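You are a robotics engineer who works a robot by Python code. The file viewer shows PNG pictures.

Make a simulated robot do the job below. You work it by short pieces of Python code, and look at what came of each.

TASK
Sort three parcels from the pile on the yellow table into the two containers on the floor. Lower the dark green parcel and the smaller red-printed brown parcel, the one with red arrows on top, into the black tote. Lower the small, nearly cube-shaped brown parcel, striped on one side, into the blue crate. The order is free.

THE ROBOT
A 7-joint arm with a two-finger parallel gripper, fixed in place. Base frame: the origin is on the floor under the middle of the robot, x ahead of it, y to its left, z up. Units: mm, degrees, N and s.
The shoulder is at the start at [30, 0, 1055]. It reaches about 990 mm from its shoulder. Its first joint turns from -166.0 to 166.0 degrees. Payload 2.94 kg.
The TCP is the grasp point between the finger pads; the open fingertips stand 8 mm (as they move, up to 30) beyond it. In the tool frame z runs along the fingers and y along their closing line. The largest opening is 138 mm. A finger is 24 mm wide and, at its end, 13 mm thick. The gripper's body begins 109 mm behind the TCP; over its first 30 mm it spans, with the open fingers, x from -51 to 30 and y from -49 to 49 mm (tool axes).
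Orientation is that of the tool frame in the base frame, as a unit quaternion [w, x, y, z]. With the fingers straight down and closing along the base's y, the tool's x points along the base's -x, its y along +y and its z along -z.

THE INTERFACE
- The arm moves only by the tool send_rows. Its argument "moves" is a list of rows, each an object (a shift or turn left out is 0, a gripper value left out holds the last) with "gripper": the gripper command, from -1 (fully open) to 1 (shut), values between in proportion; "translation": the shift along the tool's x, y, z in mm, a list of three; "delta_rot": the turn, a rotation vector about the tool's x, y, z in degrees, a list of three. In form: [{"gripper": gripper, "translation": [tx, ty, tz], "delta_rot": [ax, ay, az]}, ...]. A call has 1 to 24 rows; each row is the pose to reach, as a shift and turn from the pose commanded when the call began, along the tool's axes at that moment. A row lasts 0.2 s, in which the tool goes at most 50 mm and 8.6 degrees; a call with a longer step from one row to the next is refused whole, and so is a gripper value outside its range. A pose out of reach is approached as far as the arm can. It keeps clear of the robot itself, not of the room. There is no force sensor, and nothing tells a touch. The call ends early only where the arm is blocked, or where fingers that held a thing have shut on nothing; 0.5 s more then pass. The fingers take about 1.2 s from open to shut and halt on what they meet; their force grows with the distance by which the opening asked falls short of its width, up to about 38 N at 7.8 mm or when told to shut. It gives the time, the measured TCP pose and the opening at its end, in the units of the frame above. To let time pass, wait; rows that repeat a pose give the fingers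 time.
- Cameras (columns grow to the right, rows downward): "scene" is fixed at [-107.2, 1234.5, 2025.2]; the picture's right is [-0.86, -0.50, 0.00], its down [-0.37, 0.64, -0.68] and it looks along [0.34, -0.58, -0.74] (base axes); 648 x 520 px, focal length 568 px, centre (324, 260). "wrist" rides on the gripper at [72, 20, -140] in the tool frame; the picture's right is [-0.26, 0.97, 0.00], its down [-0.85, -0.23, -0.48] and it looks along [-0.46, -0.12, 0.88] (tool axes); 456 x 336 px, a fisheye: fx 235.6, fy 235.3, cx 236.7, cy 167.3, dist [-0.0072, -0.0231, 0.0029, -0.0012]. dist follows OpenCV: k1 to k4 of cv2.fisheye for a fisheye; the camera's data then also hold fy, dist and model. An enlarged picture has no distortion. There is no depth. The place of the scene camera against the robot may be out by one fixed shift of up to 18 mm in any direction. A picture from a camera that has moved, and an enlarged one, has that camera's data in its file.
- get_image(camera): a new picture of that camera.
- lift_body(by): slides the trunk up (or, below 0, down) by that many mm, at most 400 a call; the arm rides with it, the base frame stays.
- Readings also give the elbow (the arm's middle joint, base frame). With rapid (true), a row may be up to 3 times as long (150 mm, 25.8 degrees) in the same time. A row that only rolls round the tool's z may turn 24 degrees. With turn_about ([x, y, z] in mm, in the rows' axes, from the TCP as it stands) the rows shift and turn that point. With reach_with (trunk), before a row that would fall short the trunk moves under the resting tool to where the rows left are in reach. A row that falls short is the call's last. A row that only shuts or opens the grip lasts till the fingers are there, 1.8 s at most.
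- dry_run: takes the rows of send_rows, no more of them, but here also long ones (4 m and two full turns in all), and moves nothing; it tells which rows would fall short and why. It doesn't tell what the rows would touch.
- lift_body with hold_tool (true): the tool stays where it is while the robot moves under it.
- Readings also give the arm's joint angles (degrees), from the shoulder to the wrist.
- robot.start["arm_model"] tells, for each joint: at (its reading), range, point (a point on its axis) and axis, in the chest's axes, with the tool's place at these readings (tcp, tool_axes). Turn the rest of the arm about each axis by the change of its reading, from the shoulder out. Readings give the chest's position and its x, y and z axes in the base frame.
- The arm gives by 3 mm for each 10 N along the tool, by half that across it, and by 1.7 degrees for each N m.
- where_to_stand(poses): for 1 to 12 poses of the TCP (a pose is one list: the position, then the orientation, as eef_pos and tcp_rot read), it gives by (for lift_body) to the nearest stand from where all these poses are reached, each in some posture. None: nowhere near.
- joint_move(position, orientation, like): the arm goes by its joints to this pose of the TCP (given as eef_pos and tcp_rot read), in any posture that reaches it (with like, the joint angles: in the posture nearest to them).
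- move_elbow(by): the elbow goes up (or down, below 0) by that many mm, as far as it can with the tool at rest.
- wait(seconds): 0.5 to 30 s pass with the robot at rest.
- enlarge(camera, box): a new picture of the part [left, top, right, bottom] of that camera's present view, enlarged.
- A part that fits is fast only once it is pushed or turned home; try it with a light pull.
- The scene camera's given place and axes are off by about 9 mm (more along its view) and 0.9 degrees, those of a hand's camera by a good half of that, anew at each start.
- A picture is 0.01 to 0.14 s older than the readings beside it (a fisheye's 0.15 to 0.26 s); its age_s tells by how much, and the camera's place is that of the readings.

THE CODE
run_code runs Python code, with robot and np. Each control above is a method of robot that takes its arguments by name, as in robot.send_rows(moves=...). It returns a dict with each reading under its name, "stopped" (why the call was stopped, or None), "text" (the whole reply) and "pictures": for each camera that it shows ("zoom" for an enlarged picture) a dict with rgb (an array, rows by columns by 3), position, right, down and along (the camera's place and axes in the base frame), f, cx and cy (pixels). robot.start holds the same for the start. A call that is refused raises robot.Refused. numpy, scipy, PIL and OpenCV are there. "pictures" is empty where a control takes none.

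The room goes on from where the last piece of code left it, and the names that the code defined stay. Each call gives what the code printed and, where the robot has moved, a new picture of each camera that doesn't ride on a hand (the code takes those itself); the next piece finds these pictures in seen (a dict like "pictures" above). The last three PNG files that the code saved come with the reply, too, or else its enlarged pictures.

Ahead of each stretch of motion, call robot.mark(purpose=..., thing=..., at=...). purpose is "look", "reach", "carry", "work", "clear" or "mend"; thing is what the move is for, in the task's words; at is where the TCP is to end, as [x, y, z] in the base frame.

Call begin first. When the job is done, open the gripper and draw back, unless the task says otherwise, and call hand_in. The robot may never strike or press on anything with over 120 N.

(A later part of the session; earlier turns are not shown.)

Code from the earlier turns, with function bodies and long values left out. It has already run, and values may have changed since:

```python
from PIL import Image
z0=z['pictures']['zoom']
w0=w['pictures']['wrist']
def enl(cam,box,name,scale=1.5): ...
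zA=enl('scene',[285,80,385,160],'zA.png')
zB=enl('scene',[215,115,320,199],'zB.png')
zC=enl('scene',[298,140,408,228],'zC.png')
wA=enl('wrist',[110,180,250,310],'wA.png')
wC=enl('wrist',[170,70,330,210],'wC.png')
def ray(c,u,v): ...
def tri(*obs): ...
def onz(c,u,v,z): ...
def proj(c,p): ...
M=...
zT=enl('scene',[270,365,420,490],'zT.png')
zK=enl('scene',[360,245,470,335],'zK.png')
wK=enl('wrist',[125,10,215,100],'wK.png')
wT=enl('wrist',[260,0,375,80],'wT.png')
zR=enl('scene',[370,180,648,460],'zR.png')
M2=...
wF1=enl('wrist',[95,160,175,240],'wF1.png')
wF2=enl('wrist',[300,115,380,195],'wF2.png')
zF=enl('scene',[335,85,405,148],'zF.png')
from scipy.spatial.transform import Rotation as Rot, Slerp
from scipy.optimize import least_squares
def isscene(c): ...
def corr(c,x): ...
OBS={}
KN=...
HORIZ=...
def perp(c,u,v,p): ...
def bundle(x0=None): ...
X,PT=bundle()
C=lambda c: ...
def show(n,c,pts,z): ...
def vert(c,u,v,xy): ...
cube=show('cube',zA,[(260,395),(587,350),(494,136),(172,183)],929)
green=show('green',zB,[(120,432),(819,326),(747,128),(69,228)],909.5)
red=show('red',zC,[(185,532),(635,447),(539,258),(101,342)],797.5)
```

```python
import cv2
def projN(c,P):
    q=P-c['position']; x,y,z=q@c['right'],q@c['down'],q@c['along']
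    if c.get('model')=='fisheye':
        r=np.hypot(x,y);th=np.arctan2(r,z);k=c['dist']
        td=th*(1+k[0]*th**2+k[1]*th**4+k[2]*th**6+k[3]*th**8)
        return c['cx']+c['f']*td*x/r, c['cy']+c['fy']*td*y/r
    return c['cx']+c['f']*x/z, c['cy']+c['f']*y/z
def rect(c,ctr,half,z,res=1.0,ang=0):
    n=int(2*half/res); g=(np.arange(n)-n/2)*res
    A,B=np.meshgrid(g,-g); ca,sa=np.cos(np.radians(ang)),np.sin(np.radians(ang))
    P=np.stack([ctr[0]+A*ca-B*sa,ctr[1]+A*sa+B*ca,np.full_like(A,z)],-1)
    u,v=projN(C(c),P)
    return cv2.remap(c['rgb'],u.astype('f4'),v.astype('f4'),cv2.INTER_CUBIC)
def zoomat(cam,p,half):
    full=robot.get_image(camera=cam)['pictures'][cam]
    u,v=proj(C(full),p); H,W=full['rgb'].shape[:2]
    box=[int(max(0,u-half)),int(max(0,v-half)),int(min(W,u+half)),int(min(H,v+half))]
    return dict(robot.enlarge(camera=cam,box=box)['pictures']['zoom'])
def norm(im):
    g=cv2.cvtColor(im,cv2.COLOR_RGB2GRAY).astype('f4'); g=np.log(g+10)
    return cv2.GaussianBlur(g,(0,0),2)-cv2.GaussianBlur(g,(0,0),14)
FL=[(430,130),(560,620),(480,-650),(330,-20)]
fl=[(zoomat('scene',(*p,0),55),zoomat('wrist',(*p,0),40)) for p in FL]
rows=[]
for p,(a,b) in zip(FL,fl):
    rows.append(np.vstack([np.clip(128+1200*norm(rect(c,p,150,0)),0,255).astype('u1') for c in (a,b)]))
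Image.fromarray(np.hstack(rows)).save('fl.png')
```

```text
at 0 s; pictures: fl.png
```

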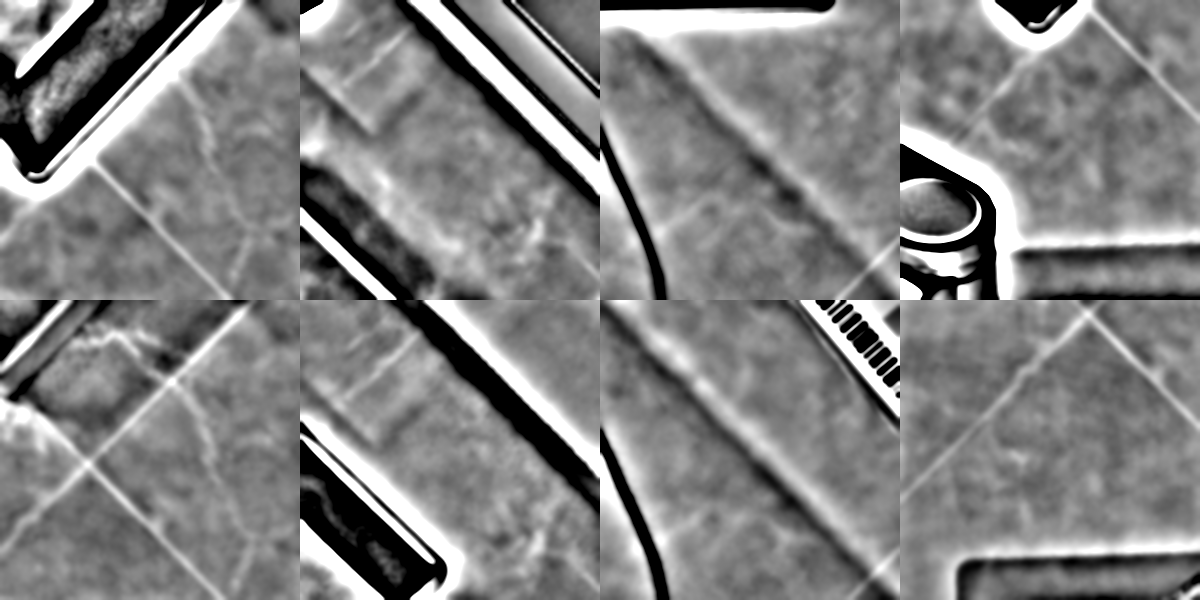

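```python
def match(a,b,ctr,z,half=40,srch=20,res=1.0):
    A=norm(rect(a,ctr,half+srch+30*res,z,res));B=norm(rect(b,ctr,half+srch+30*res,z,res))
    m=int(srch/res)
    T=A[30+m:-30-m,30+m:-30-m];S=B[30:-30,30:-30]
    r=cv2.matchTemplate(S,T,cv2.TM_CCOEFF_NORMED);_,mx,_,(i,j)=cv2.minMaxLoc(r)
    di=dj=0
    if 0<i<r.shape[1]-1 and 0<j<r.shape[0]-1:
        di=.5*(r[j,i-1]-r[j,i+1])/(r[j,i-1]-2*r[j,i]+r[j,i+1]);dj=.5*(r[j-1,i]-r[j+1,i])/(r[j-1,i]-2*r[j,i]+r[j+1,i])
    d=np.array([i+di-m,-(j+dj-m)])*res
    pa=np.array([*ctr[:2],z],float);pb=pa+np.r_[d,0]
    return mx,d,[(a,*proj(C(a),pa)),(b,*proj(C(b),pb))]
ZK={}
for n,i,c,h in [('f1',0,(490,50),60),('f2',1,(640,540),35),('f3',2,(430,-715),35),('f4',0,(505,140),35)]:
    mx,d,o=match(*fl[i],c,0,h);print(n,mx,d)
    if mx>.6: OBS[n]=dict(o=o,s=1.0);ZK[n]=0
def bundle(x0=None,verbose=True):
    names=list(OBS)
    x0=np.zeros(12) if x0 is None else x0
    P0=np.array([tri(*[(corr(c,x0),u,v) for c,u,v in OBS[k]['o']])[0] for k in names])
    def f(z,show=False):
        x=z[:12];P=z[12:].reshape(-1,3);r=[];cache={}
        def cc(c):
            if id(c) not in cache: cache[id(c)]=corr(c,x)
            return cache[id(c)]
        for k,p in zip(names,P):
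            rr=[perp(cc(c),u,v,p) for c,u,v in OBS[k]['o']]
            if show: print(k,p,np.array([np.linalg.norm(a) for a in rr]))
            r+= [a/OBS[k]['s'] for a in rr]
            if k in ZK: r.append([(p[2]-ZK[k])/.3])
        for p,c,u,v,s in KN:
            a=perp(cc(c),u,v,p); r.append(a/s)
            if show: print('known',p,a)
        for h in HORIZ:
            zz=np.array([P[names.index(k),2] for k in h]); r.append((zz-zz.mean())/1.0)
        r.append(x/np.array([11,11,14,.6,.6,.6,3.5,3.5,5,.35,.35,.35]))
        return np.concatenate(r)
    s=least_squares(f,np.r_[x0,P0.ravel()],max_nfev=8)
    f(s.x,verbose); print('cost',s.cost); print(np.round(s.x[:12],2).tolist())
    cov=np.linalg.inv(s.jac.T@s.jac); print('sd',np.round(np.sqrt(np.diag(cov))[:18],2).tolist())
    return s.x[:12],dict(zip(names,s.x[12:].reshape(-1,3)))
X,PT=bundle(X)
```

```text
f1 0.9380483031272888 [ 1.8 -9.3]
f2 0.98122638463974 [  0.7 -11.9]
f3 0.9365949034690857 [ 2.6 -8.6]
f4 0.9676918387413025 [ 1.5 -9.8]
cube tape near [ 707.  -170.1  931. ] [0.4 0.4]
cube tape far [ 806.  -269.3  931.5] [0.4 0.4]
cube tape lower L [ 723.8 -153.6  864.6] [0.2 0.2]
cube tape lower R [ 694.2 -189.6  860.1] [0.5 0.5]
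cube c near +x [ 753.5 -134.9  926.8] [0.1 0.1]
cube c near -x [ 674.3 -220.3  922.9] [0.2 0.2]
cube c far -x [ 761.6 -308.1  931.9] [0.3 0.3]
green stripe a [732.5 -32.6 912. ] [0.1 0.2]
green stripe b [721.7 -20.8 912. ] [0.3 0.2]
green c near -x [704.4  -2.2 910. ] [0.1 0.1]
green c far -x [786.4 -85.5 910.6] [0.7 0.7]
green B [772.9 -42.3 911.8] [0.5 0.4]
green notch [813.4 106.5 851. ] [0.1 0.1]
green bottom near -x [703.1  -1.7 798.2] [0.6 0.6]
red arrow1 [604.8 -44.6 801.7] [0.6 0.6]
red arrow2 [592.7 -58.  801.1] [0.7 0.6]
red bar a [582.2 -11.2 801.5] [0.3 0.3]
red bar b [558.4 -37.4 801.3] [0.3 0.2]
red c near +x [604.5  66.9 799.1] [1.3 1.5]
red c near -x [486.5 -53.8 799.2] [1.3 1.1]
red c far -x [ 568.3 -131.6  799.2] [0.8 0.6]
red c far +x [685.3  -6.7 799.1] [0.6 0.4]
label corner [ 503.3 -109.9  802.4] [0. 0.]
brown under tape [689.2  10.4 793.5] [0.2 0.2]
tote in A (far,-x) [288.4 185.  151.9] [2.7 2.7]
tote in B (far,+x) [529.5 437.6 152. ] [1.1 1.1]
tote in C (near,+x) [351.2 611.  151.8] [0.9 0.9]
crate in a [ 255.6 -213.   130.8] [1.4 1.5]
crate in b [ 263.3 -401.   130.8] [0.4 0.3]
label far +x [ 590.6 -212.7  802.3] [0.3 0.3]
back tape [ 578.1 -279.4  819.6] [0.2 0.2]
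f1 [492.1  42.9   0. ] [0.1 0.1]
f2 [641.3 531.1  -0. ] [0.2 0.3]
f3 [ 432.7 -720.5   -0. ] [0.1 0.1]
f4 [506.9 132.6  -0. ] [0.2 0.2]
known (515.2, -110.7, 1041.5) [-0.   0.3]
known (491.2, -110.7, 1041.5) [0.2 0.1]
known (515.2, 40.5, 1041.5) [-0.6 -1. ]
known (491.2, 40.5, 1041.5) [ 0.5 -1. ]
known (515.2, -110.7, 1041.5) [-0.3 -0.2]
known (491.2, -110.7, 1041.5) [-0.2 -0.1]
known (515.2, 27.5, 1041.5) [-0.   0.5]
known (491.2, 27.5, 1041.5) [0.2 0.4]
cost 8.399999181498131
[-5.27, 1.74, 18.32, -0.3, -0.27, -0.34, 4.13, -4.47, -2.06, 0.09, 0.34, -0.17]
sd [6.42, 5.36, 5.2, 0.19, 0.22, 0.23, 0.85, 0.88, 1.1, 0.25, 0.19, 0.21, 2.02, 1.94, 2.28, 2.55, 2.55, 2.36]
at 0 s; pictures: none, as the robot has not moved
```

```python
cube=show('cube',zA,[(260,395),(587,350),(494,136),(172,183)],930.5)
cubew=show('cube w',wA,[(561,360),(310,266),(208,447),(432,520)],930.5)
print('cube bottom',vert(zA,262,652,cube[0]),vert(zA,582,608,cube[1]))
green=show('green',zB,[(120,432),(819,326),(747,128),(69,228)],911.5)
print('green bottom',vert(zB,160,692,green[0]),vert(zB,829,588,green[1]))
red=show('red',zC,[(185,532),(635,447),(539,258),(101,342)],801)
redw=show('red w',wC,[(552,347),(228,160),(116,383),(425,532)],801)
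print('red bottom',vert(zC,181,694,red[0]),vert(zC,617,602,red[1]))
tote=show('tote inner',zT,[(692,76),(113,221),(216,637),(838,465)],152)
toteo=show('tote outer',zT,[(700,58),(88,209),(202,662),(863,481)],152)
crate=show('crate inner',zK,[(596,575),(733,302),(270,123),(110,378)],131)
ea=np.array([np.cos(np.radians(46)),np.sin(np.radians(46)),0]);eb=np.array([-ea[1],ea[0],0])
tc=tote.mean(0)
for p in (onz(C(zT),222,743,0),onz(C(zT),815,582,0),onz(C(zT),650,210,4),onz(C(zT),145,339,4),onz(C(wT),456,259,4),onz(C(wT),318,465,4)): print(p,(p-tc)@ea,(p-tc)@eb)
print(onz(C(zK),96,538,0), onz(C(zK),255,290,4),onz(C(wK),297,333,4))
U=np.array([1,1,0])/2**.5;V=np.array([1,-1,0])/2**.5
zD=enl('scene',[205,72,305,152],'zD.png')
wD=enl('wrist',[190,250,330,305],'wD.png',2)
im=np.array(Image.open('zT.png')).astype(float);Image.fromarray((255*(im/255)**.5).astype('u1')).save('zTg.png')
```

```text
cube z 930.5 [[750.7, -130.3], [668.1, -210.3], [762.4, -311.1], [845.8, -226.2]] ctr [ 756.7 -219.5  930.5]
   len [115.  138.1 119.  135. ] ang [-135.9  -46.9   45.5  134.8]
cube w z 930.5 [[747.7, -131.4], [665.1, -214.5], [763.4, -312.0], [847.6, -230.5]] ctr [ 756.  -222.1  930.5]
   len [117.1 138.5 117.3 140.7] ang [-134.8  -44.8   44.1  135.3]
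cube bottom [ 751.5 -129.8  823.9] [ 667.  -210.9  823.2]
green z 911.5 [[874.3, 166.3], [703.5, -2.0], [786.9, -87.2], [958.8, 83.7]] ctr [830.9  40.2 911.5]
   len [239.8 119.2 242.4 118.2] ang [-135.4  -45.6   44.8  135.6]
green bottom [874.4 166.5 797.5] [703.1  -2.3 796.2]
red z 801 [[604.1, 70.2], [486.1, -53.5], [567.9, -131.9], [685.5, -4.9]] ctr [585.9 -30.  801. ]
   len [170.9 113.4 173.1 110.8] ang [-133.7  -43.8   47.2  137.4]
red w z 801 [[602.5, 67.1], [485.1, -53.4], [567.8, -132.4], [686.5, -7.6]] ctr [585.5 -31.6 801. ]
   len [168.2 114.4 172.2 112.5] ang [-134.2  -43.7   46.4  138.4]
red bottom [605.8  71.2 720.7] [488.  -52.6 724.1]
tote inner z 152 [[285.9, 181.4], [531.1, 436.9], [350.3, 613.5], [106.4, 358.1]] ctr [318.4 397.5 152. ]
   len [354.1 252.8 353.1 251.9] ang [  46.2  135.7 -133.7  -44.5]
tote outer z 152 [[287.4, 168.0], [547.8, 437.8], [349.5, 628.6], [90.7, 359.5]] ctr [318.8 398.5 152. ]
   len [375.  275.2 373.4 274.5] ang [  46.   136.1 -133.9  -44.2]
crate inner z 131 [[253.7, -211.0], [263.2, -403.0], [515.8, -394.2], [508.8, -201.0]] ctr [ 385.4 -302.3  131. ]
   len [192.2 252.7 193.3 255.3] ang [ -87.2    2.    92.1 -177.8]
[351.7 613.    0. ] 178.14398880876578 125.76133363116591
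[104.  358.6   0. ] -176.9601258984988 127.27971922856928
[295.9 196.7   4. ] -160.10591923913103 -123.24171225607033
[520.9 430.4   4. ] 164.36955819621375 -122.75609842301385
[350.3 609.1   4. ] 174.37262194918245 124.09220712799707
[505.6 459.3   4. ] 174.4610701520067 -91.68128313567001
[ 508.5 -202.7   -0. ] [ 510.9 -391.     4. ] [ 265.6 -395.5    4. ]
zD.png (520, 648, 3) {'position': array([-107.2, 1234.5, 2025.2]), 'right': array([-0.9, -0.5,  0. ]), 'down': array([-0.4,  0.6, -0.7]), 'along': array([ 0.3, -0.6, -0.7]), 'f': 3678.6, 'cx': 771.1, 'cy': 1219.0, 'age_s': 0.127, 'scale': 1.5}
wD.png (456, 456, 3) {'position': array([ 430.5,  -22.3, 1191.2]), 'right': array([ 0.3,  1. , -0. ]), 'down': array([ 0.8, -0.2,  0.5]), 'along': array([ 0.5, -0.1, -0.9]), 'f': 638.1, 'cx': 146.5, 'cy': -118.3, 'age_s': 0.184, 'scale': 2}
at 0 s; pictures: zD.png, wD.png, zTg.png
```

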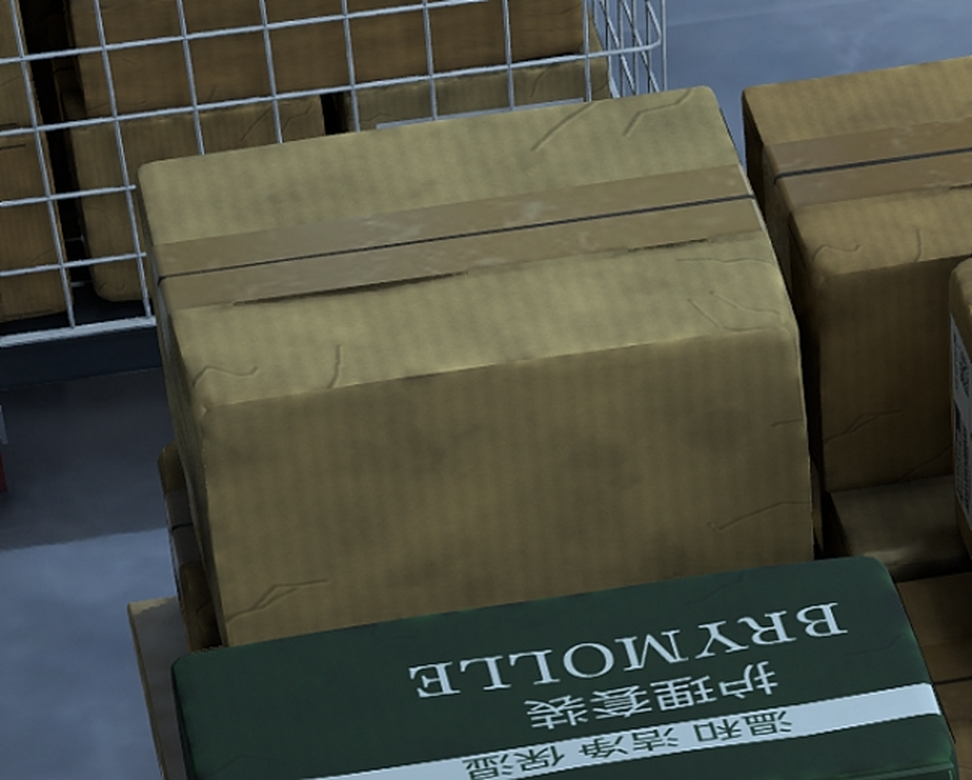

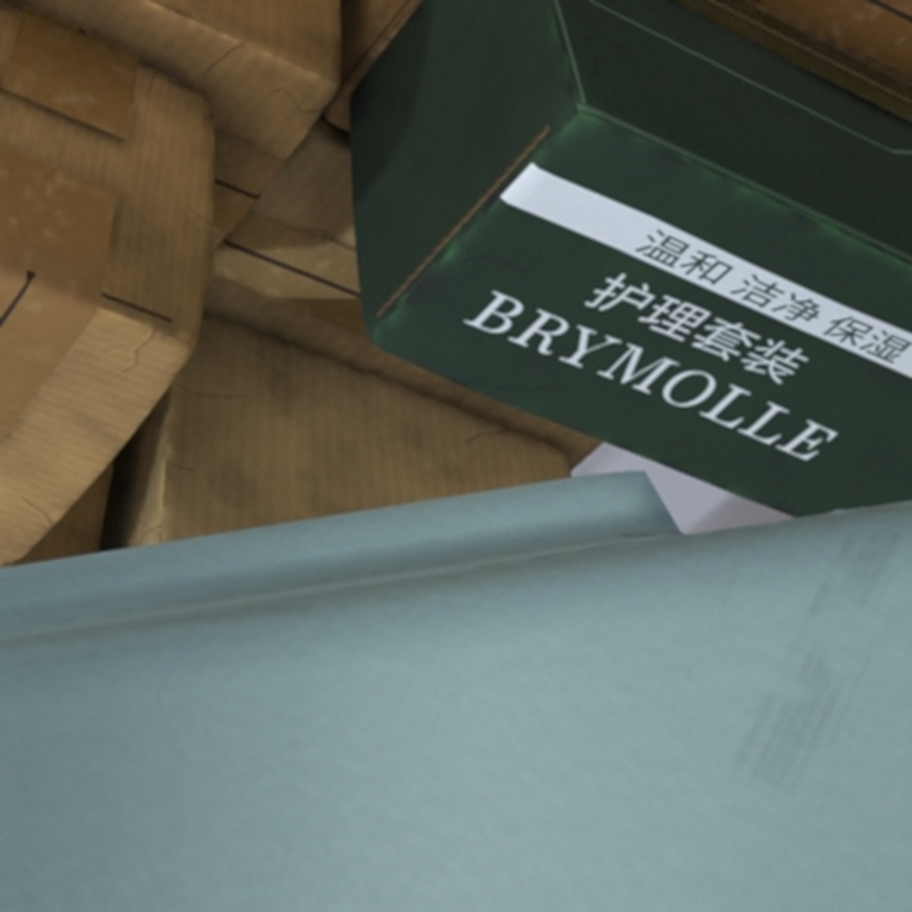

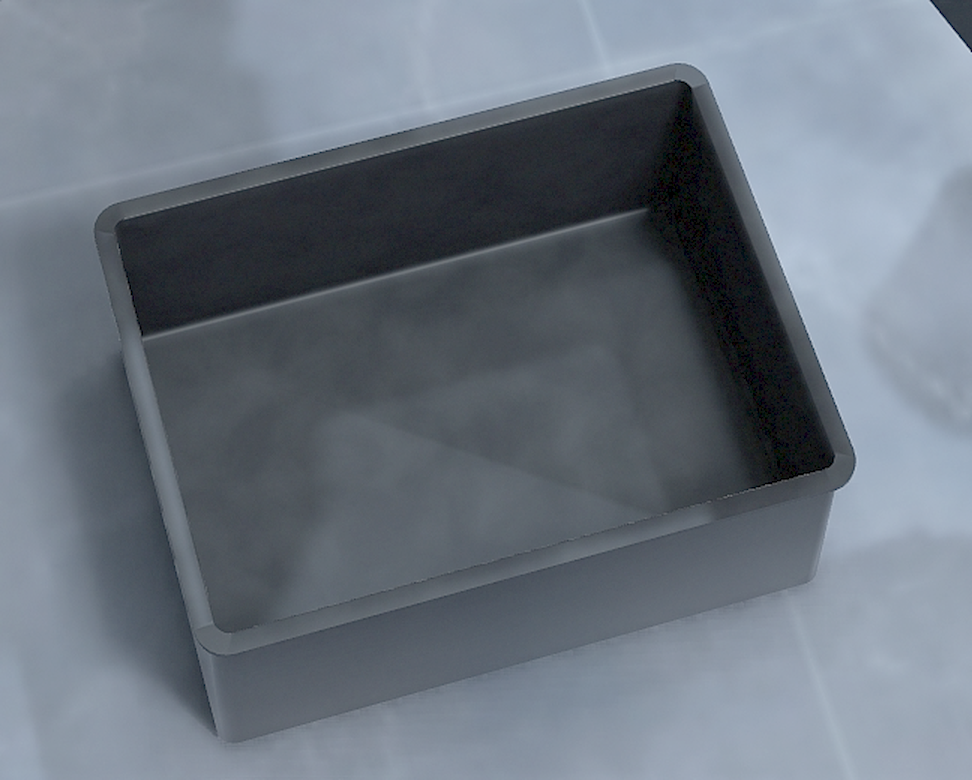

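```python
for z in (770,785,800,815):
    p=onz(C(wD),187,315,z);print(z,p,'u,v',p@U,p@V,proj(C(zD),p))
print('green uv',green@U,green@V);print('red uv',red@U,red@V);print('cube uv',cube@U,cube@V)
p=onz(C(zC),512,250,723);print('box under cube front',p@U,p@V)
Z=np.array([0,0,1.])
def dirv(a): return np.array([np.cos(np.radians(a)),np.sin(np.radians(a)),0])
def ori(xang,tilt=0):
    # tool x heading xang; tilt>0: fingers point toward that heading (camera on the upper side)
    h=dirv(xang);t=np.radians(tilt)
    z=-Z*np.cos(t)+h*np.sin(t);x=h*np.cos(t)+Z*np.sin(t)
    return Rot.from_matrix(np.array([x,np.cross(z,x),z]).T)
def wq(R): q=R.as_quat();return [float(q[3]),*map(float,q[:3])]
def qR(q): return Rot.from_quat([*q[1:],q[0]])
def wts(*ps):
    r=robot.where_to_stand(poses=[[*map(float,p),*wq(R)] for p,R in ps]);return r['text'].replace('\n',' | ')
for t in (28,32,35,38,42): print('green',t,wts(((831,40,886),ori(45,t))))
for t in (10,15,20,25): print('cube',t,wts(((756,-221,895),ori(-45,t))),wts(((756,-221,895),ori(135,-t))))
for a in (50,65,80,90): print('red place',a,wts((np.r_[(tc+a*ea)[:2],55],ori(136,0))))
for a in (-85,): print('green place',wts((np.r_[(tc+a*ea)[:2],92],ori(136,37))),wts((np.r_[(tc+a*ea)[:2],92],ori(-44,37))))
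print('cube place',wts(((385,-302,75),ori(2,20))),wts(((385,-302,75),ori(182,-20))))
```

```text
770 [ 927.4 -201.9  770. ] u,v 513.050926947602 798.5160097521809 [745.  604.1]
785 [ 909.6 -195.3  785. ] u,v 505.09369962764066 781.243266562679 [772.8 594. ]
800 [ 891.7 -188.7  800. ] u,v 497.13647230767936 763.9705233731769 [801.2 583.7]
815 [ 873.9 -182.1  815. ] u,v 489.17924498771794 746.6977801836748 [830.2 573.1]
green uv [735.8 496.  494.8 737.1] [500.6 498.9 618.  618.8]
red uv [476.7 305.9 308.3 481.3] [377.5 381.5 494.9 488.2]
cube uv [438.7 323.7 319.1 438.1] [623.  621.1 759.1 758. ]
box under cube front 285.76454929400035 594.8565570879015
green 28 by: None
green 32 by: None
green 35 by: None
green 38 by: None
green 42 by: None
cube 10 by: None by: None
cube 15 by: None by: None
cube 20 by: None by: None
cube 25 by: 0.0 by: 0.0
red place 50 by: None
red place 65 by: None
red place 80 by: None
red place 90 by: None
green place by: None by: None
cube place by: -200.0 by: -200.0
at 0 s; pictures: scene
```

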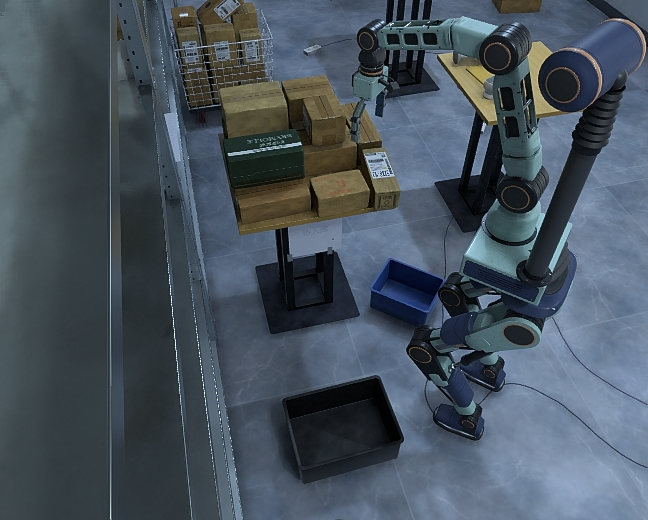

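```python
AM=robot.start['arm_model'];Q0=np.array(AM['at']);JP=np.array(AM['point']);JA=np.array(AM['axis']);JA/=np.linalg.norm(JA,axis=1)[:,None];RNG=np.array(AM['range'])
def fk(q,chest=(-0.8,0.6,1056.2),pts=False):
    R=np.eye(3);t=np.zeros(3);P=[]
    for i in range(7):
        P.append(R@JP[i]+t+chest)
        Ri=Rot.from_rotvec(JA[i]*np.radians(q[i]-Q0[i])).as_matrix()
        t=R@(JP[i]-Ri@JP[i])+t;R=R@Ri
    p=R@np.array(AM['tcp'])+t+chest;Rt=R@np.array(AM['tool_axes']).T
    return (p,Rt,np.array(P)) if pts else (p,Rt)
for e in (2,10,20,30,40,50):
    q=Q0.copy();q[3]=e;p,R,P=fk(q,pts=True);print(e,np.linalg.norm(P[5]-P[1]))
cur=[np.array(robot.start['eef_pos']),qR(robot.start['tcp_rot'])]
def rowsof(poses,g=None):
    out=[]
    for i,ps in enumerate(poses):
        p,R=ps[0],ps[1]
        r=dict(translation=[float(v) for v in cur[1].inv().apply(np.array(p,float)-cur[0])],delta_rot=[float(v) for v in (cur[1].inv()*R).as_rotvec(degrees=True)])
        gg=ps[2] if len(ps)>2 else g
        if gg is not None: r['gripper']=float(gg)
        out.append(r)
    return out
def dry(*poses):
    r=robot.dry_run(moves=rowsof(poses));return r
for t in (35,40,45,50):
    R=ori(45,t);p=np.array([831,40,886.]);w=p-272*R.apply([0,0,1])
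    r=dry(((560,-40,1049),ori(110,0)),((650,-40,1020),ori(45,t)),(p,R));print('green',t,np.linalg.norm(w-[29,0,1056]),r['text'],wts((p,R)))
print(r.keys())
```

```text
2 711.0433177406245
10 713.2186445032402
20 711.052802463705
30 703.4765052517696
40 690.5474487181618
50 672.3640953314261
green 35 697.2501763070966 every row is in reach by: None
green 40 684.5819689355195 every row is in reach by: None
green 45 673.2538636174828 every row is in reach by: 0.0
green 50 663.422753976215 every row is in reach by: 0.0
dict_keys(['stopped', 'text', 'every row is in reach', 'pictures'])
at 0 s; pictures: scene
```

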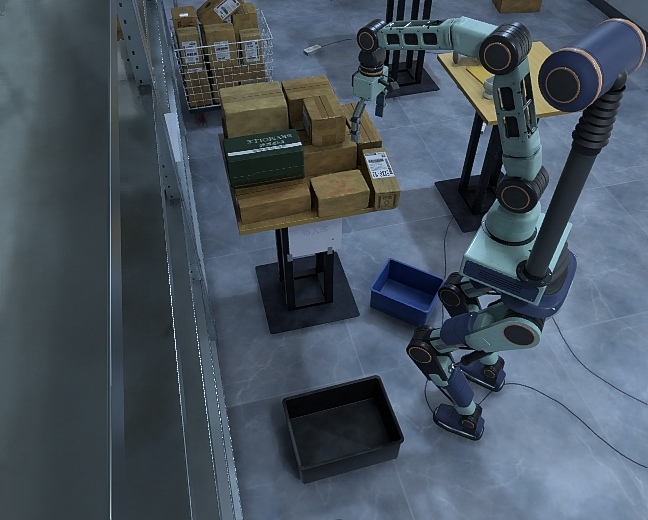

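```python
def T(a,b,z): return np.r_[(tc+a*ea+b*eb)[:2],z]
def wd(p,R,zs=780): return round(float(np.linalg.norm(np.array(p)-272*R.apply([0,0,1])-[29,0,zs])))
for t in (30,32):
    R=ori(45,t);p=np.array([831,40,886.])
    print('green',t,wd(p,R,1056),dry(((560,-40,1049),ori(110,0)),((650,-40,1020),ori(45,t)),(p,R))['text'])
for a,b,z,xa,t in [(-85,0,55,136,0),(40,-20,60,136,0),(60,-20,60,136,0),(80,-20,60,136,0),(-85,0,92,136,35),(50,0,92,136,35),(80,0,60,226,-15)]:
    R=ori(xa,t);p=T(a,b,z)
    print((a,b,z,xa,t),wd(p,R),dry((T(a,b,900),R),(T(a,b,500),R),(p,R))['text'],'\n')
```

```text
green 30 711 every row is in reach
green 32 705 every row is in reach
(-85, 0, 55, 136, 0) 609 would fall short: row 3 (row 3: joint 2 at its end (1 is at the shoulder); short by 192.0 mm and 0.0 degrees; the last pose is in reach with the trunk moved by -250.0 mm; with reach_with the robot looks for a place from which the rows are in reach) 

(40, -20, 60, 136, 0) 693 would fall short: row 3 (row 3: joint 2 at its end (1 is at the shoulder); short by 253.0 mm and 0.0 degrees; no clear posture reaches the last pose from here; with reach_with the robot looks for a place from which the rows are in reach) 

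(60, -20, 60, 136, 0) 709 would fall short: row 3 (row 3: joint 2 at its end (1 is at the shoulder); short by 269.0 mm and 0.0 degrees; no clear posture reaches the last pose from here; with reach_with the robot looks for a place from which the rows are in reach) 

(80, -20, 60, 136, 0) 724 would fall short: row 3 (row 3: joint 2 at its end (1 is at the shoulder); short by 291.0 mm and 0.0 degrees; no clear posture reaches the last pose from here; with reach_with the robot looks for a place from which the rows are in reach) 

(-85, 0, 92, 136, 35) 621 would fall short: row 3 (row 3: joint 2 at its end (1 is at the shoulder); short by 204.0 mm and 0.0 degrees; the last pose is in reach with the trunk moved by -250.0 mm; with reach_with the robot looks for a place from which the rows are in reach) 

(50, 0, 92, 136, 35) 716 would fall short: row 3 (row 3: joint 2 at its end (1 is at the shoulder); short by 282.0 mm and 0.0 degrees; no clear posture reaches the last pose from here; with reach_with the robot looks for a place from which the rows are in reach) 

(80, 0, 60, 226, -15) 678 would fall short: row 3 (row 3: joint 2 at its end (1 is at the shoulder); short by 239.0 mm and 0.0 degrees; the last pose is in reach with the trunk moved by -250.0 mm; with reach_with the robot looks for a place from which the rows are in reach)
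at 0 s; pictures: scene
```

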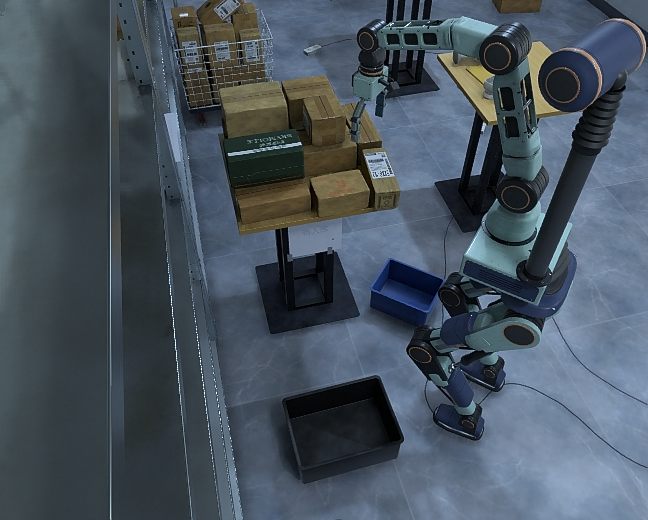

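```python
def triC(*o): return tri(*[(C(c),u,v) for c,u,v in o])
def tool(p): return cur[1].inv().apply(np.array(p)-cur[0])
for o in [((zF,675,243),(wF1,148,355)),((zF,344,598),(wF2,491,282))]:
    p,r=triC(*o);print(tool(p),r[0])
o,d=ray(C(wF2),611,300);q=o+d*(p[0]+2-o[0])/d[0];print('outer',tool(q))
o,d=ray(C(wF2),305,168);q=o+d*(p[0]+4-o[0])/d[0];print('tip outer',tool(q))
w0s=dict(w0,scale=2)
for o in [((zF,691,97),(w0s,160,490)),((zF,350,448),(w0s,799,362))]:
    p,r=triC(*o);print('2nd knuckle',tool(p),r[0])
# knees: intersect with planes of constant y
def ony(c,u,v,y):
    o,d=ray(C(c),u,v);return o+d*(y-o[1])/d[1]
print('foot',onz(C(zR),375,665,5),onz(C(zR),505,722,5),onz(C(zR),555,588,5))
for y in (130,160,190): print(y,'ankle',ony(zR,470,677,y),'knee',ony(zR,335,481,y),'hip',ony(zR,613,430,y))
for y in (-40,-70,-100): print(y,'r ankle',ony(zR,528,538,y),'knee',ony(zR,418,327,y))
```

```text
[ 12.8 -83.  -28.4] [0.2 0.  0.1]
[ 12.3  82.9 -28.2] [0.1 0.  0. ]
outer [ 10.3  90.2 -31.4]
tip outer [ 8.3 84.4 10.7]
2nd knuckle [ 12.7 -84.4 -67.4] [-0.   0.3 -0.4]
2nd knuckle [ 12.2  83.5 -67.8] [ 0.2 -0.   0.2]
foot [ 52.8 151.4   5. ] [-128.6  139.1    5. ] [-120.1  -87.     5. ]
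130 ankle [-66.1 130.   54.8] knee [167.7 130.  342.7] hip [-104.   130.   652.1]
160 ankle [-66.9 160.  108.3] knee [160.5 160.  388.3] hip [-103.8  160.   689.2]
190 ankle [-67.8 190.  161.7] knee [153.2 190.  433.9] hip [-103.6  190.   726.3]
-40 r ankle [-62.5 -40.  158.8] knee [150.2 -40.  476. ]
-70 r ankle [-61.7 -70.  114.9] knee [156.1 -70.  439.7]
-100 r ankle [ -60.9 -100.    71.1] knee [ 161.9 -100.   403.3]
at 0 s; pictures: none, as the robot has not moved
```

```python
state=dict(h=180.,t=0.,g=-1.)
def plan(wps,vmax=45,wmax=7.5,acc=14,blend=80,vend=None):
    # wps: (x,y,z,heading,tilt); rounded corners, eased speed
    W=np.array([[*cur[0],state['h'],state['t']]]+[list(w) for w in wps],float)
    k=vmax/wmax
    def L(a,b): return max(np.linalg.norm(a[:3]-b[:3]),k*np.linalg.norm(a[3:]-b[3:]),1e-9)
    pts=[W[0]]
    for i in range(1,len(W)-1):
        l0,l1=L(W[i-1],W[i]),L(W[i],W[i+1])
        bl=blend[i-1] if hasattr(blend,'__len__') else blend
        a=W[i]+(W[i-1]-W[i])*min(bl/l0,.5 if i>1 else .7);b=W[i]+(W[i+1]-W[i])*min(bl/l1,.5 if i<len(W)-2 else .7)
        for s in np.linspace(0,1,25): pts.append((1-s)**2*a+2*s*(1-s)*W[i]+s*s*b)
    pts.append(W[-1]);pts=np.array(pts)
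    S=np.r_[0,np.cumsum([L(a,b) for a,b in zip(pts,pts[1:])])]
    dec=vend or acc
    for n in range(1,200):
        i=np.arange(n);v=np.minimum(vmax,np.minimum((i+.6)*acc,(n-1-i+.6)*dec))
        if v.sum()>=S[-1]: break
    s=np.cumsum(v)*S[-1]/v.sum()
    return np.array([np.interp(s,S,pts[:,j]) for j in range(5)]).T
def poses(P): return [(p[:3],ori(p[3],p[4])) for p in P]
def rep(r):
    print({k:r[k] for k in ('stopped','time_s','eef_pos','opening','joint angles','elbow','chest position','trunk travel left (down, up)') if k in r})
    print('pos err',np.array(r['eef_pos'])-cur[0],'rot err',(qR(r['tcp_rot'])*cur[1].inv()).as_rotvec(degrees=True))
def go(P,g=None,tail=()):
    global last
    gs=np.full(len(P),state['g']) if g is None else (np.full(len(P),g) if np.isscalar(g) else np.array(g))
    ps=[(*p,gg) for p,gg in zip(poses(P),gs)]
    ps+=[(ps[-1][0],ps[-1][1],gg) for gg in tail]
    assert len(ps)<=24,len(ps)
    last=robot.send_rows(moves=rowsof(ps))
    cur[0],cur[1]=ps[-1][0].copy(),ps[-1][1];state.update(h=P[-1][3],t=P[-1][4],g=ps[-1][2])
    rep(last)
    if last['stopped']: print(last['text'])
    return last
def chk(P): 
    t=dry(*poses(P))['text'];print(len(P),'rows:',t);return t.startswith('every')
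Gc=np.array([758,-223,900.]);Rc=ori(134.7,-22);fz=Rc.apply([0,0,1])
pre=Gc-80*fz
P=plan([(*(Gc-150*fz),137,-20),(*pre,134.7,-22)])
if chk(P):
    robot.mark(purpose='reach',thing='small cube-shaped brown parcel',at=Gc.tolist())
    go(P)
    w1=robot.get_image(camera='wrist')['pictures']['wrist']
    Image.fromarray(w1['rgb']).resize((912,672),Image.LANCZOS).save('w1.png')
    w1z=enl('wrist',[120,40,340,260],'w1z.png',2)
```

```text
11 rows: every row is in reach
{'stopped': None, 'time_s': 2.7, 'eef_pos': [736.1, -201.3, 975.4], 'opening': 138.2, 'joint angles': [4.5, 50.7, -16.1, 51.2, 1.2, 60.5, 31.8], 'elbow': [327.6, -34.6, 1258.1], 'chest position': [-0.8, 0.6, 1056.2], 'trunk travel left (down, up)': [-276.0, 178.0]}
pos err [-0.8  0.4  1.2] rot err [0.2 0.1 0.2]
w1z.png (456, 456, 3) {'position': array([ 666.8, -102.7, 1080. ]), 'right': array([0.9, 0.5, 0.1]), 'down': array([ 0.3, -0.6,  0.8]), 'along': array([ 0.4, -0.6, -0.6]), 'f': 396.0, 'cx': 244.6, 'cy': 270.2, 'age_s': 0.189, 'scale': 2}
at 3 s; pictures: scene, w1.png, w1z.png
```

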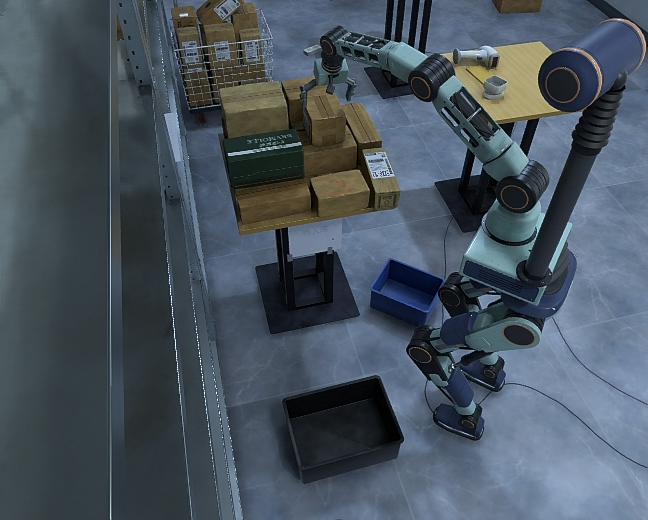

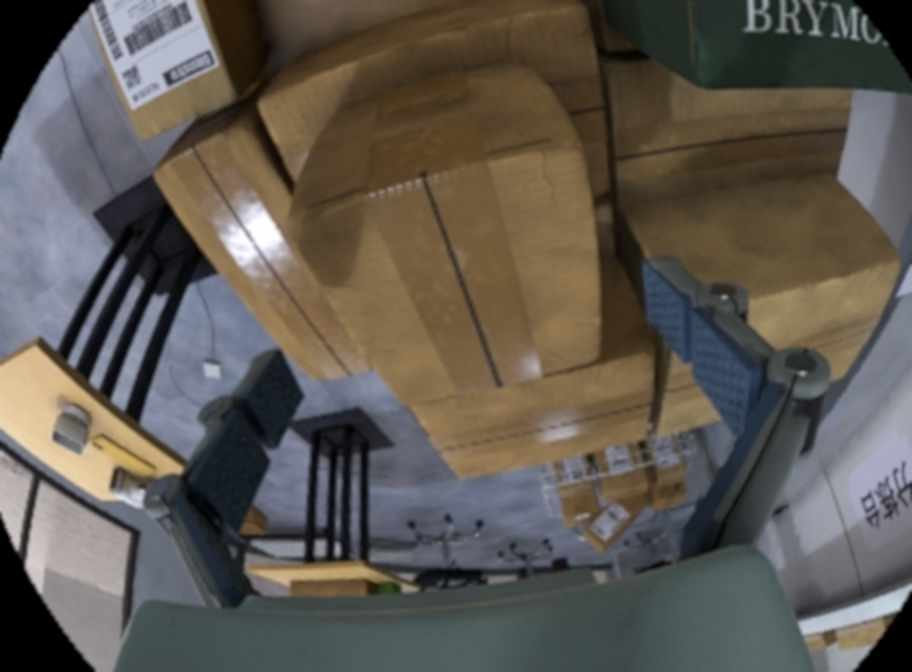

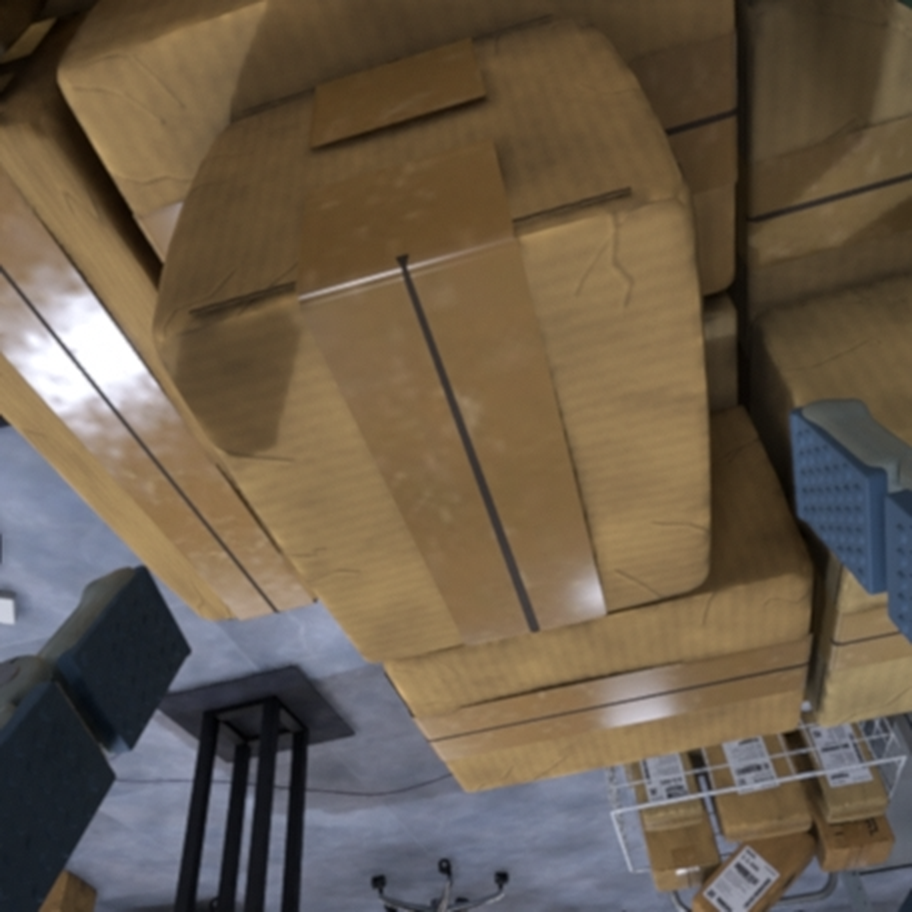

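```python
for k,uv in [('cube tape near',(402,258)),('cube tape far',(535,631)),('cube tape lower L',(486,97)),('cube tape lower R',(310,148))]:
    print(k,proj(C(w1z),PT[k]),uv); OBS[k]['o'].append((w1z,*uv))
X,PT=bundle(X,False)
for k in ('cube tape near','cube tape far','green B','tote in B (far,+x)','crate in a'):print(k,PT[k])
c2=show('cube',w1z,[(692,195),(152,335),(365,666),(712,588)],927)
print(c2@U,c2@V,Gc@U,Gc@V)
w1g=enl('wrist',[330,0,450,70],'w1g.png',2)
zA1=enl('scene',[285,50,385,150],'zA1.png')
```

```text
cube tape near [392. 255.] (402, 258)
cube tape far [531. 629.] (535, 631)
cube tape lower L [476.4  91.7] (486, 97)
cube tape lower R [310.7 154.5] (310, 148)
cost 10.13279437397286
[-0.2, 4.11, 17.0, -0.23, -0.45, -0.35, 3.62, -4.74, -2.18, -0.02, 0.46, -0.25]
sd [4.4, 4.29, 4.77, 0.15, 0.15, 0.19, 0.64, 0.71, 0.99, 0.19, 0.14, 0.17, 1.17, 1.36, 1.87, 1.86, 2.15, 2.01]
cube tape near [ 708.5 -170.3  930.8]
cube tape far [ 807.9 -269.6  931.5]
green B [773.7 -41.8 912.1]
tote in B (far,+x) [530.5 438.3 151.5]
crate in a [ 257.9 -213.2  130. ]
cube z 927 [[755.0, -132.4], [670.7, -213.3], [768.2, -317.7], [854.1, -230.4]] ctr [ 762.  -223.5  927. ]
   len [116.8 142.8 122.4 139.3] ang [-136.2  -46.9   45.5  135.3]
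[440.2 323.4 318.6 441. ] [627.5 625.1 767.9 766.8] 378.30212793480297 693.6717523440032
w1g.png (456, 456, 3) {'position': array([ 666.8, -102.7, 1080. ]), 'right': array([0.9, 0.5, 0.1]), 'down': array([ 0.3, -0.6,  0.8]), 'along': array([ 0.4, -0.6, -0.6]), 'f': 268.8, 'cx': -120.7, 'cy': 576.3, 'age_s': 0.189, 'scale': 2}
zA1.png (520, 648, 3) {'position': array([-107.2, 1234.5, 2025.2]), 'right': array([-0.9, -0.5,  0. ]), 'down': array([-0.4,  0.6, -0.7]), 'along': array([ 0.3, -0.6, -0.7]), 'f': 2951.9, 'cx': 266.8, 'cy': 1092.0, 'age_s': 0.099, 'scale': 1.5}
at 3 s; pictures: w1g.png, zA1.png
```

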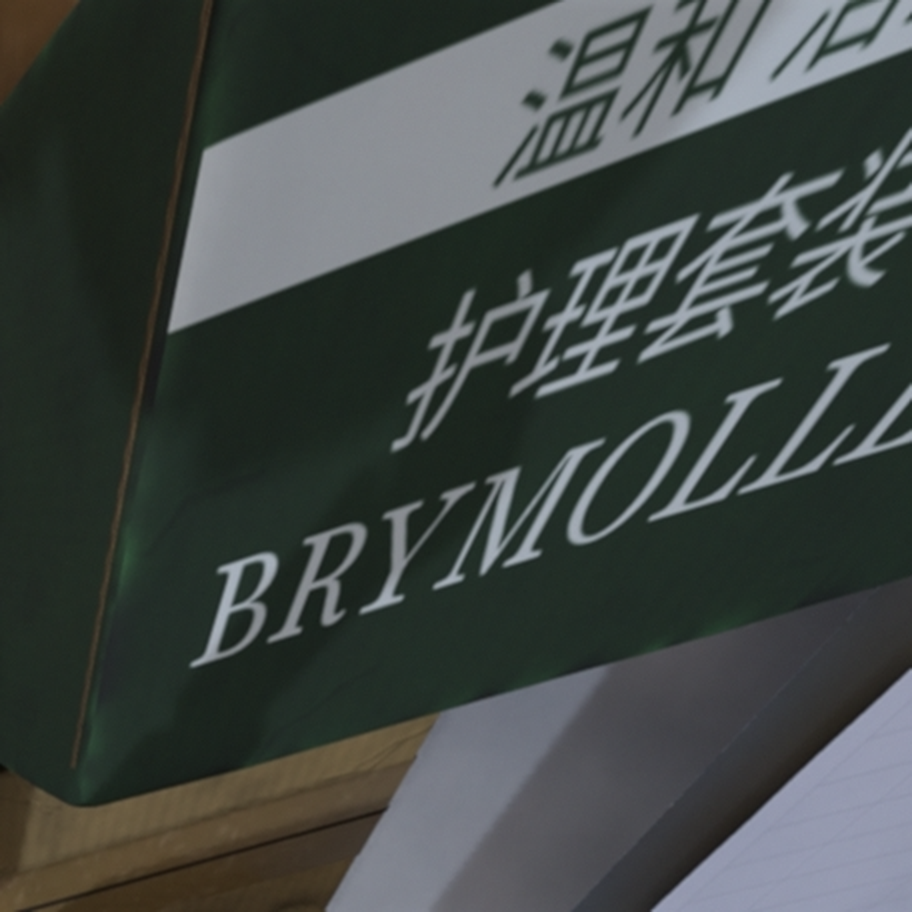

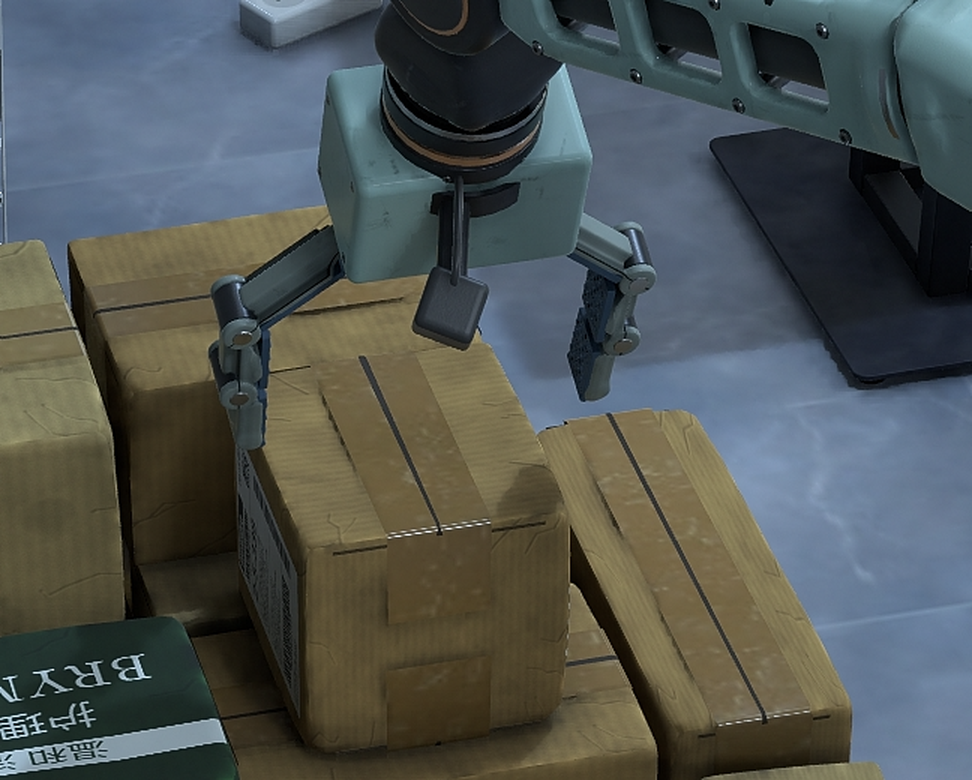

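```python
def meas(r=None):
    r=r or last;return np.array(r['eef_pos']),qR(r['tcp_rot'])
def addkn(c,lst,r=None,s=1.0):
    p,R=meas(r)
    for t,u,v in lst:
        q=p+R.apply(t);print('knuckle pred',proj(C(c),q),(u,v));KN.append((tuple(q),c,u,v,s))
addkn(zA1,[((12.5,83,-28.3),241,399),((12.5,84,-67.6),244,338),((12.5,-83,-28.3),622,347),((12.5,-84,-67.6),638,285)])
for k,uv in [('green stripe a',(167,334)),('green stripe b',(204,151))]:
    print(k,proj(C(w1g),PT[k]),uv); OBS[k]['o'].append((w1g,*uv))
X,PT=bundle(X,False)
m=(PT['cube tape near']+PT['cube tape far'])/2;print(m,m@U,m@V)
Gc=380.5*U+693*V+900*Z
P=plan([(*Gc,134.8,-22)],vmax=30,acc=12)
if chk(P):
    go(P,tail=(1,))
    w2=robot.get_image(camera='wrist')['pictures']['wrist']
    Image.fromarray(w2['rgb']).resize((912,672),Image.LANCZOS).save('w2.png')
    zA2=enl('scene',[285,65,385,155],'zA2.png')
```

```text
knuckle pred [241.3 397.7] (241, 399)
knuckle pred [244.4 338.2] (244, 338)
knuckle pred [626.1 344.3] (622, 347)
knuckle pred [641.6 283.9] (638, 285)
green stripe a [161.5 342.2] (167, 334)
green stripe b [199.3 162.6] (204, 151)
cost 12.543845123982727
[-0.13, 5.8, 17.44, -0.16, -0.46, -0.28, 3.62, -4.91, -2.04, -0.1, 0.44, -0.23]
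sd [3.8, 3.84, 3.95, 0.12, 0.12, 0.14, 0.58, 0.61, 0.88, 0.13, 0.12, 0.15, 1.13, 1.31, 1.58, 1.79, 2.08, 1.73]
[ 757.7 -219.8  932. ] 380.3989954523676 691.2161297322089
5 rows: every row is in reach
{'stopped': None, 'time_s': 5.2, 'eef_pos': [757.3, -220.8, 902.1], 'opening': 120.0, 'joint angles': [6.9, 59.3, -15.2, 46.5, 2.1, 56.2, 31.5], 'elbow': [352.9, -46.5, 1212.0], 'chest position': [-0.8, 0.6, 1056.2], 'trunk travel left (down, up)': [-276.0, 178.0]}
pos err [-1.8  0.2  2.1] rot err [ 0.2 -0.1  0.1]
zA2.png (520, 648, 3) {'position': array([-107.2, 1234.5, 2025.2]), 'right': array([-0.9, -0.5,  0. ]), 'down': array([-0.4,  0.6, -0.7]), 'along': array([ 0.3, -0.6, -0.7]), 'f': 3279.9, 'cx': 260.4, 'cy': 1126.7, 'age_s': 0.113, 'scale': 1.5}
at 5 s; pictures: scene, w2.png, zA2.png
```

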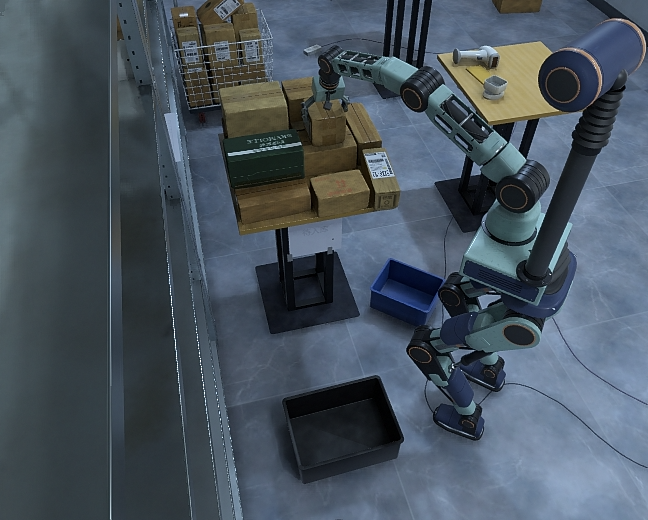

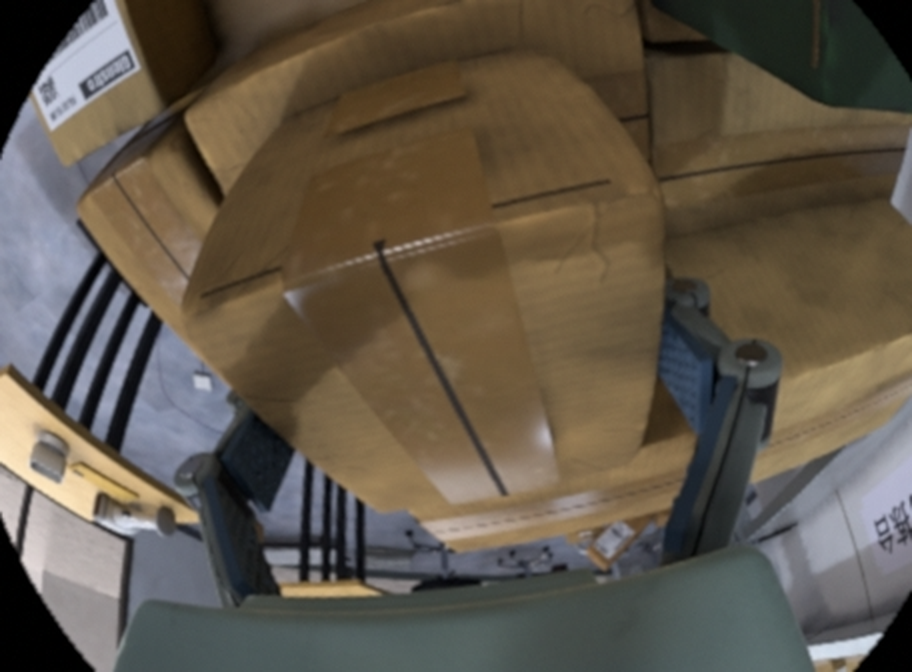

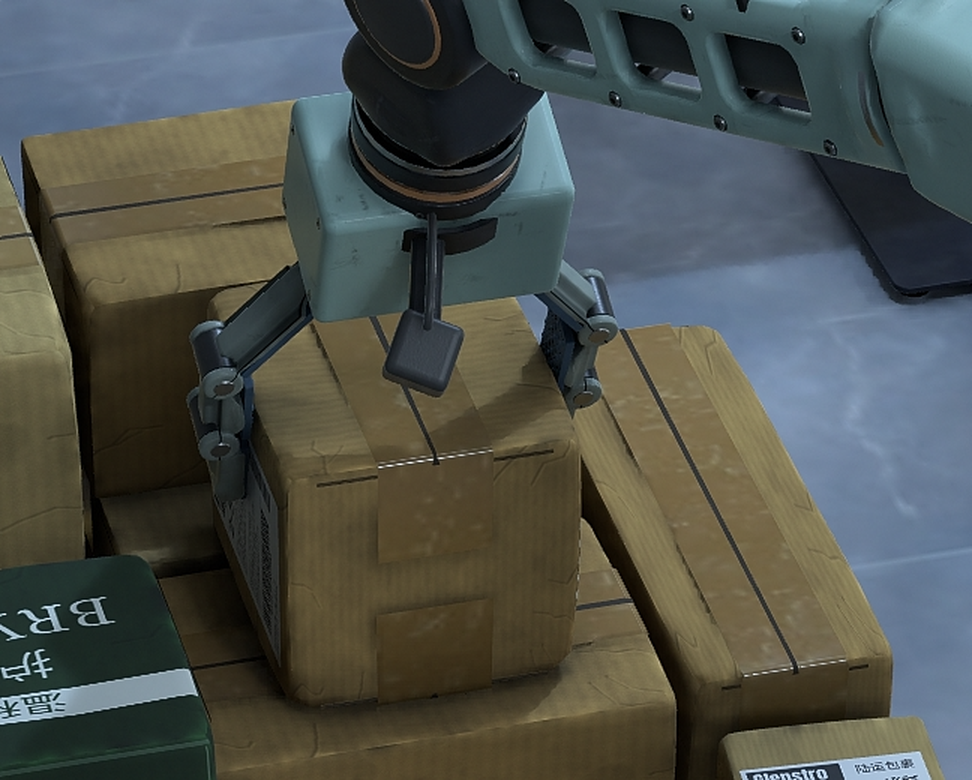

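```python
gr_cube=meas()
P=plan([(*(Gc+70*Z-8*V),134.8,-22),(365,-318,965,182,-22),(365,-318,560,182,-22)],blend=[50,110],vmax=47)
if chk(P):
    robot.mark(purpose='carry',thing='small cube-shaped brown parcel',at=[386,-302,83])
    go(P)
    w3=robot.get_image(camera='wrist')['pictures']['wrist']
    Image.fromarray(w3['rgb']).resize((912,672),Image.LANCZOS).save('w3.png')
```

```text
21 rows: every row is in reach
{'stopped': None, 'time_s': 9.9, 'eef_pos': [361.6, -317.1, 559.6], 'opening': 120.0, 'joint angles': [80.9, 74.2, 28.1, 109.9, 35.9, -9.7, -112.0], 'elbow': [103.3, -348.3, 1124.3], 'chest position': [-0.7, 0.5, 1056.6], 'trunk travel left (down, up)': [-276.0, 178.0]}
pos err [-3.4  0.9 -0.4] rot err [-0.1 -0.   0.2]
at 10 s; pictures: scene, w3.png
```

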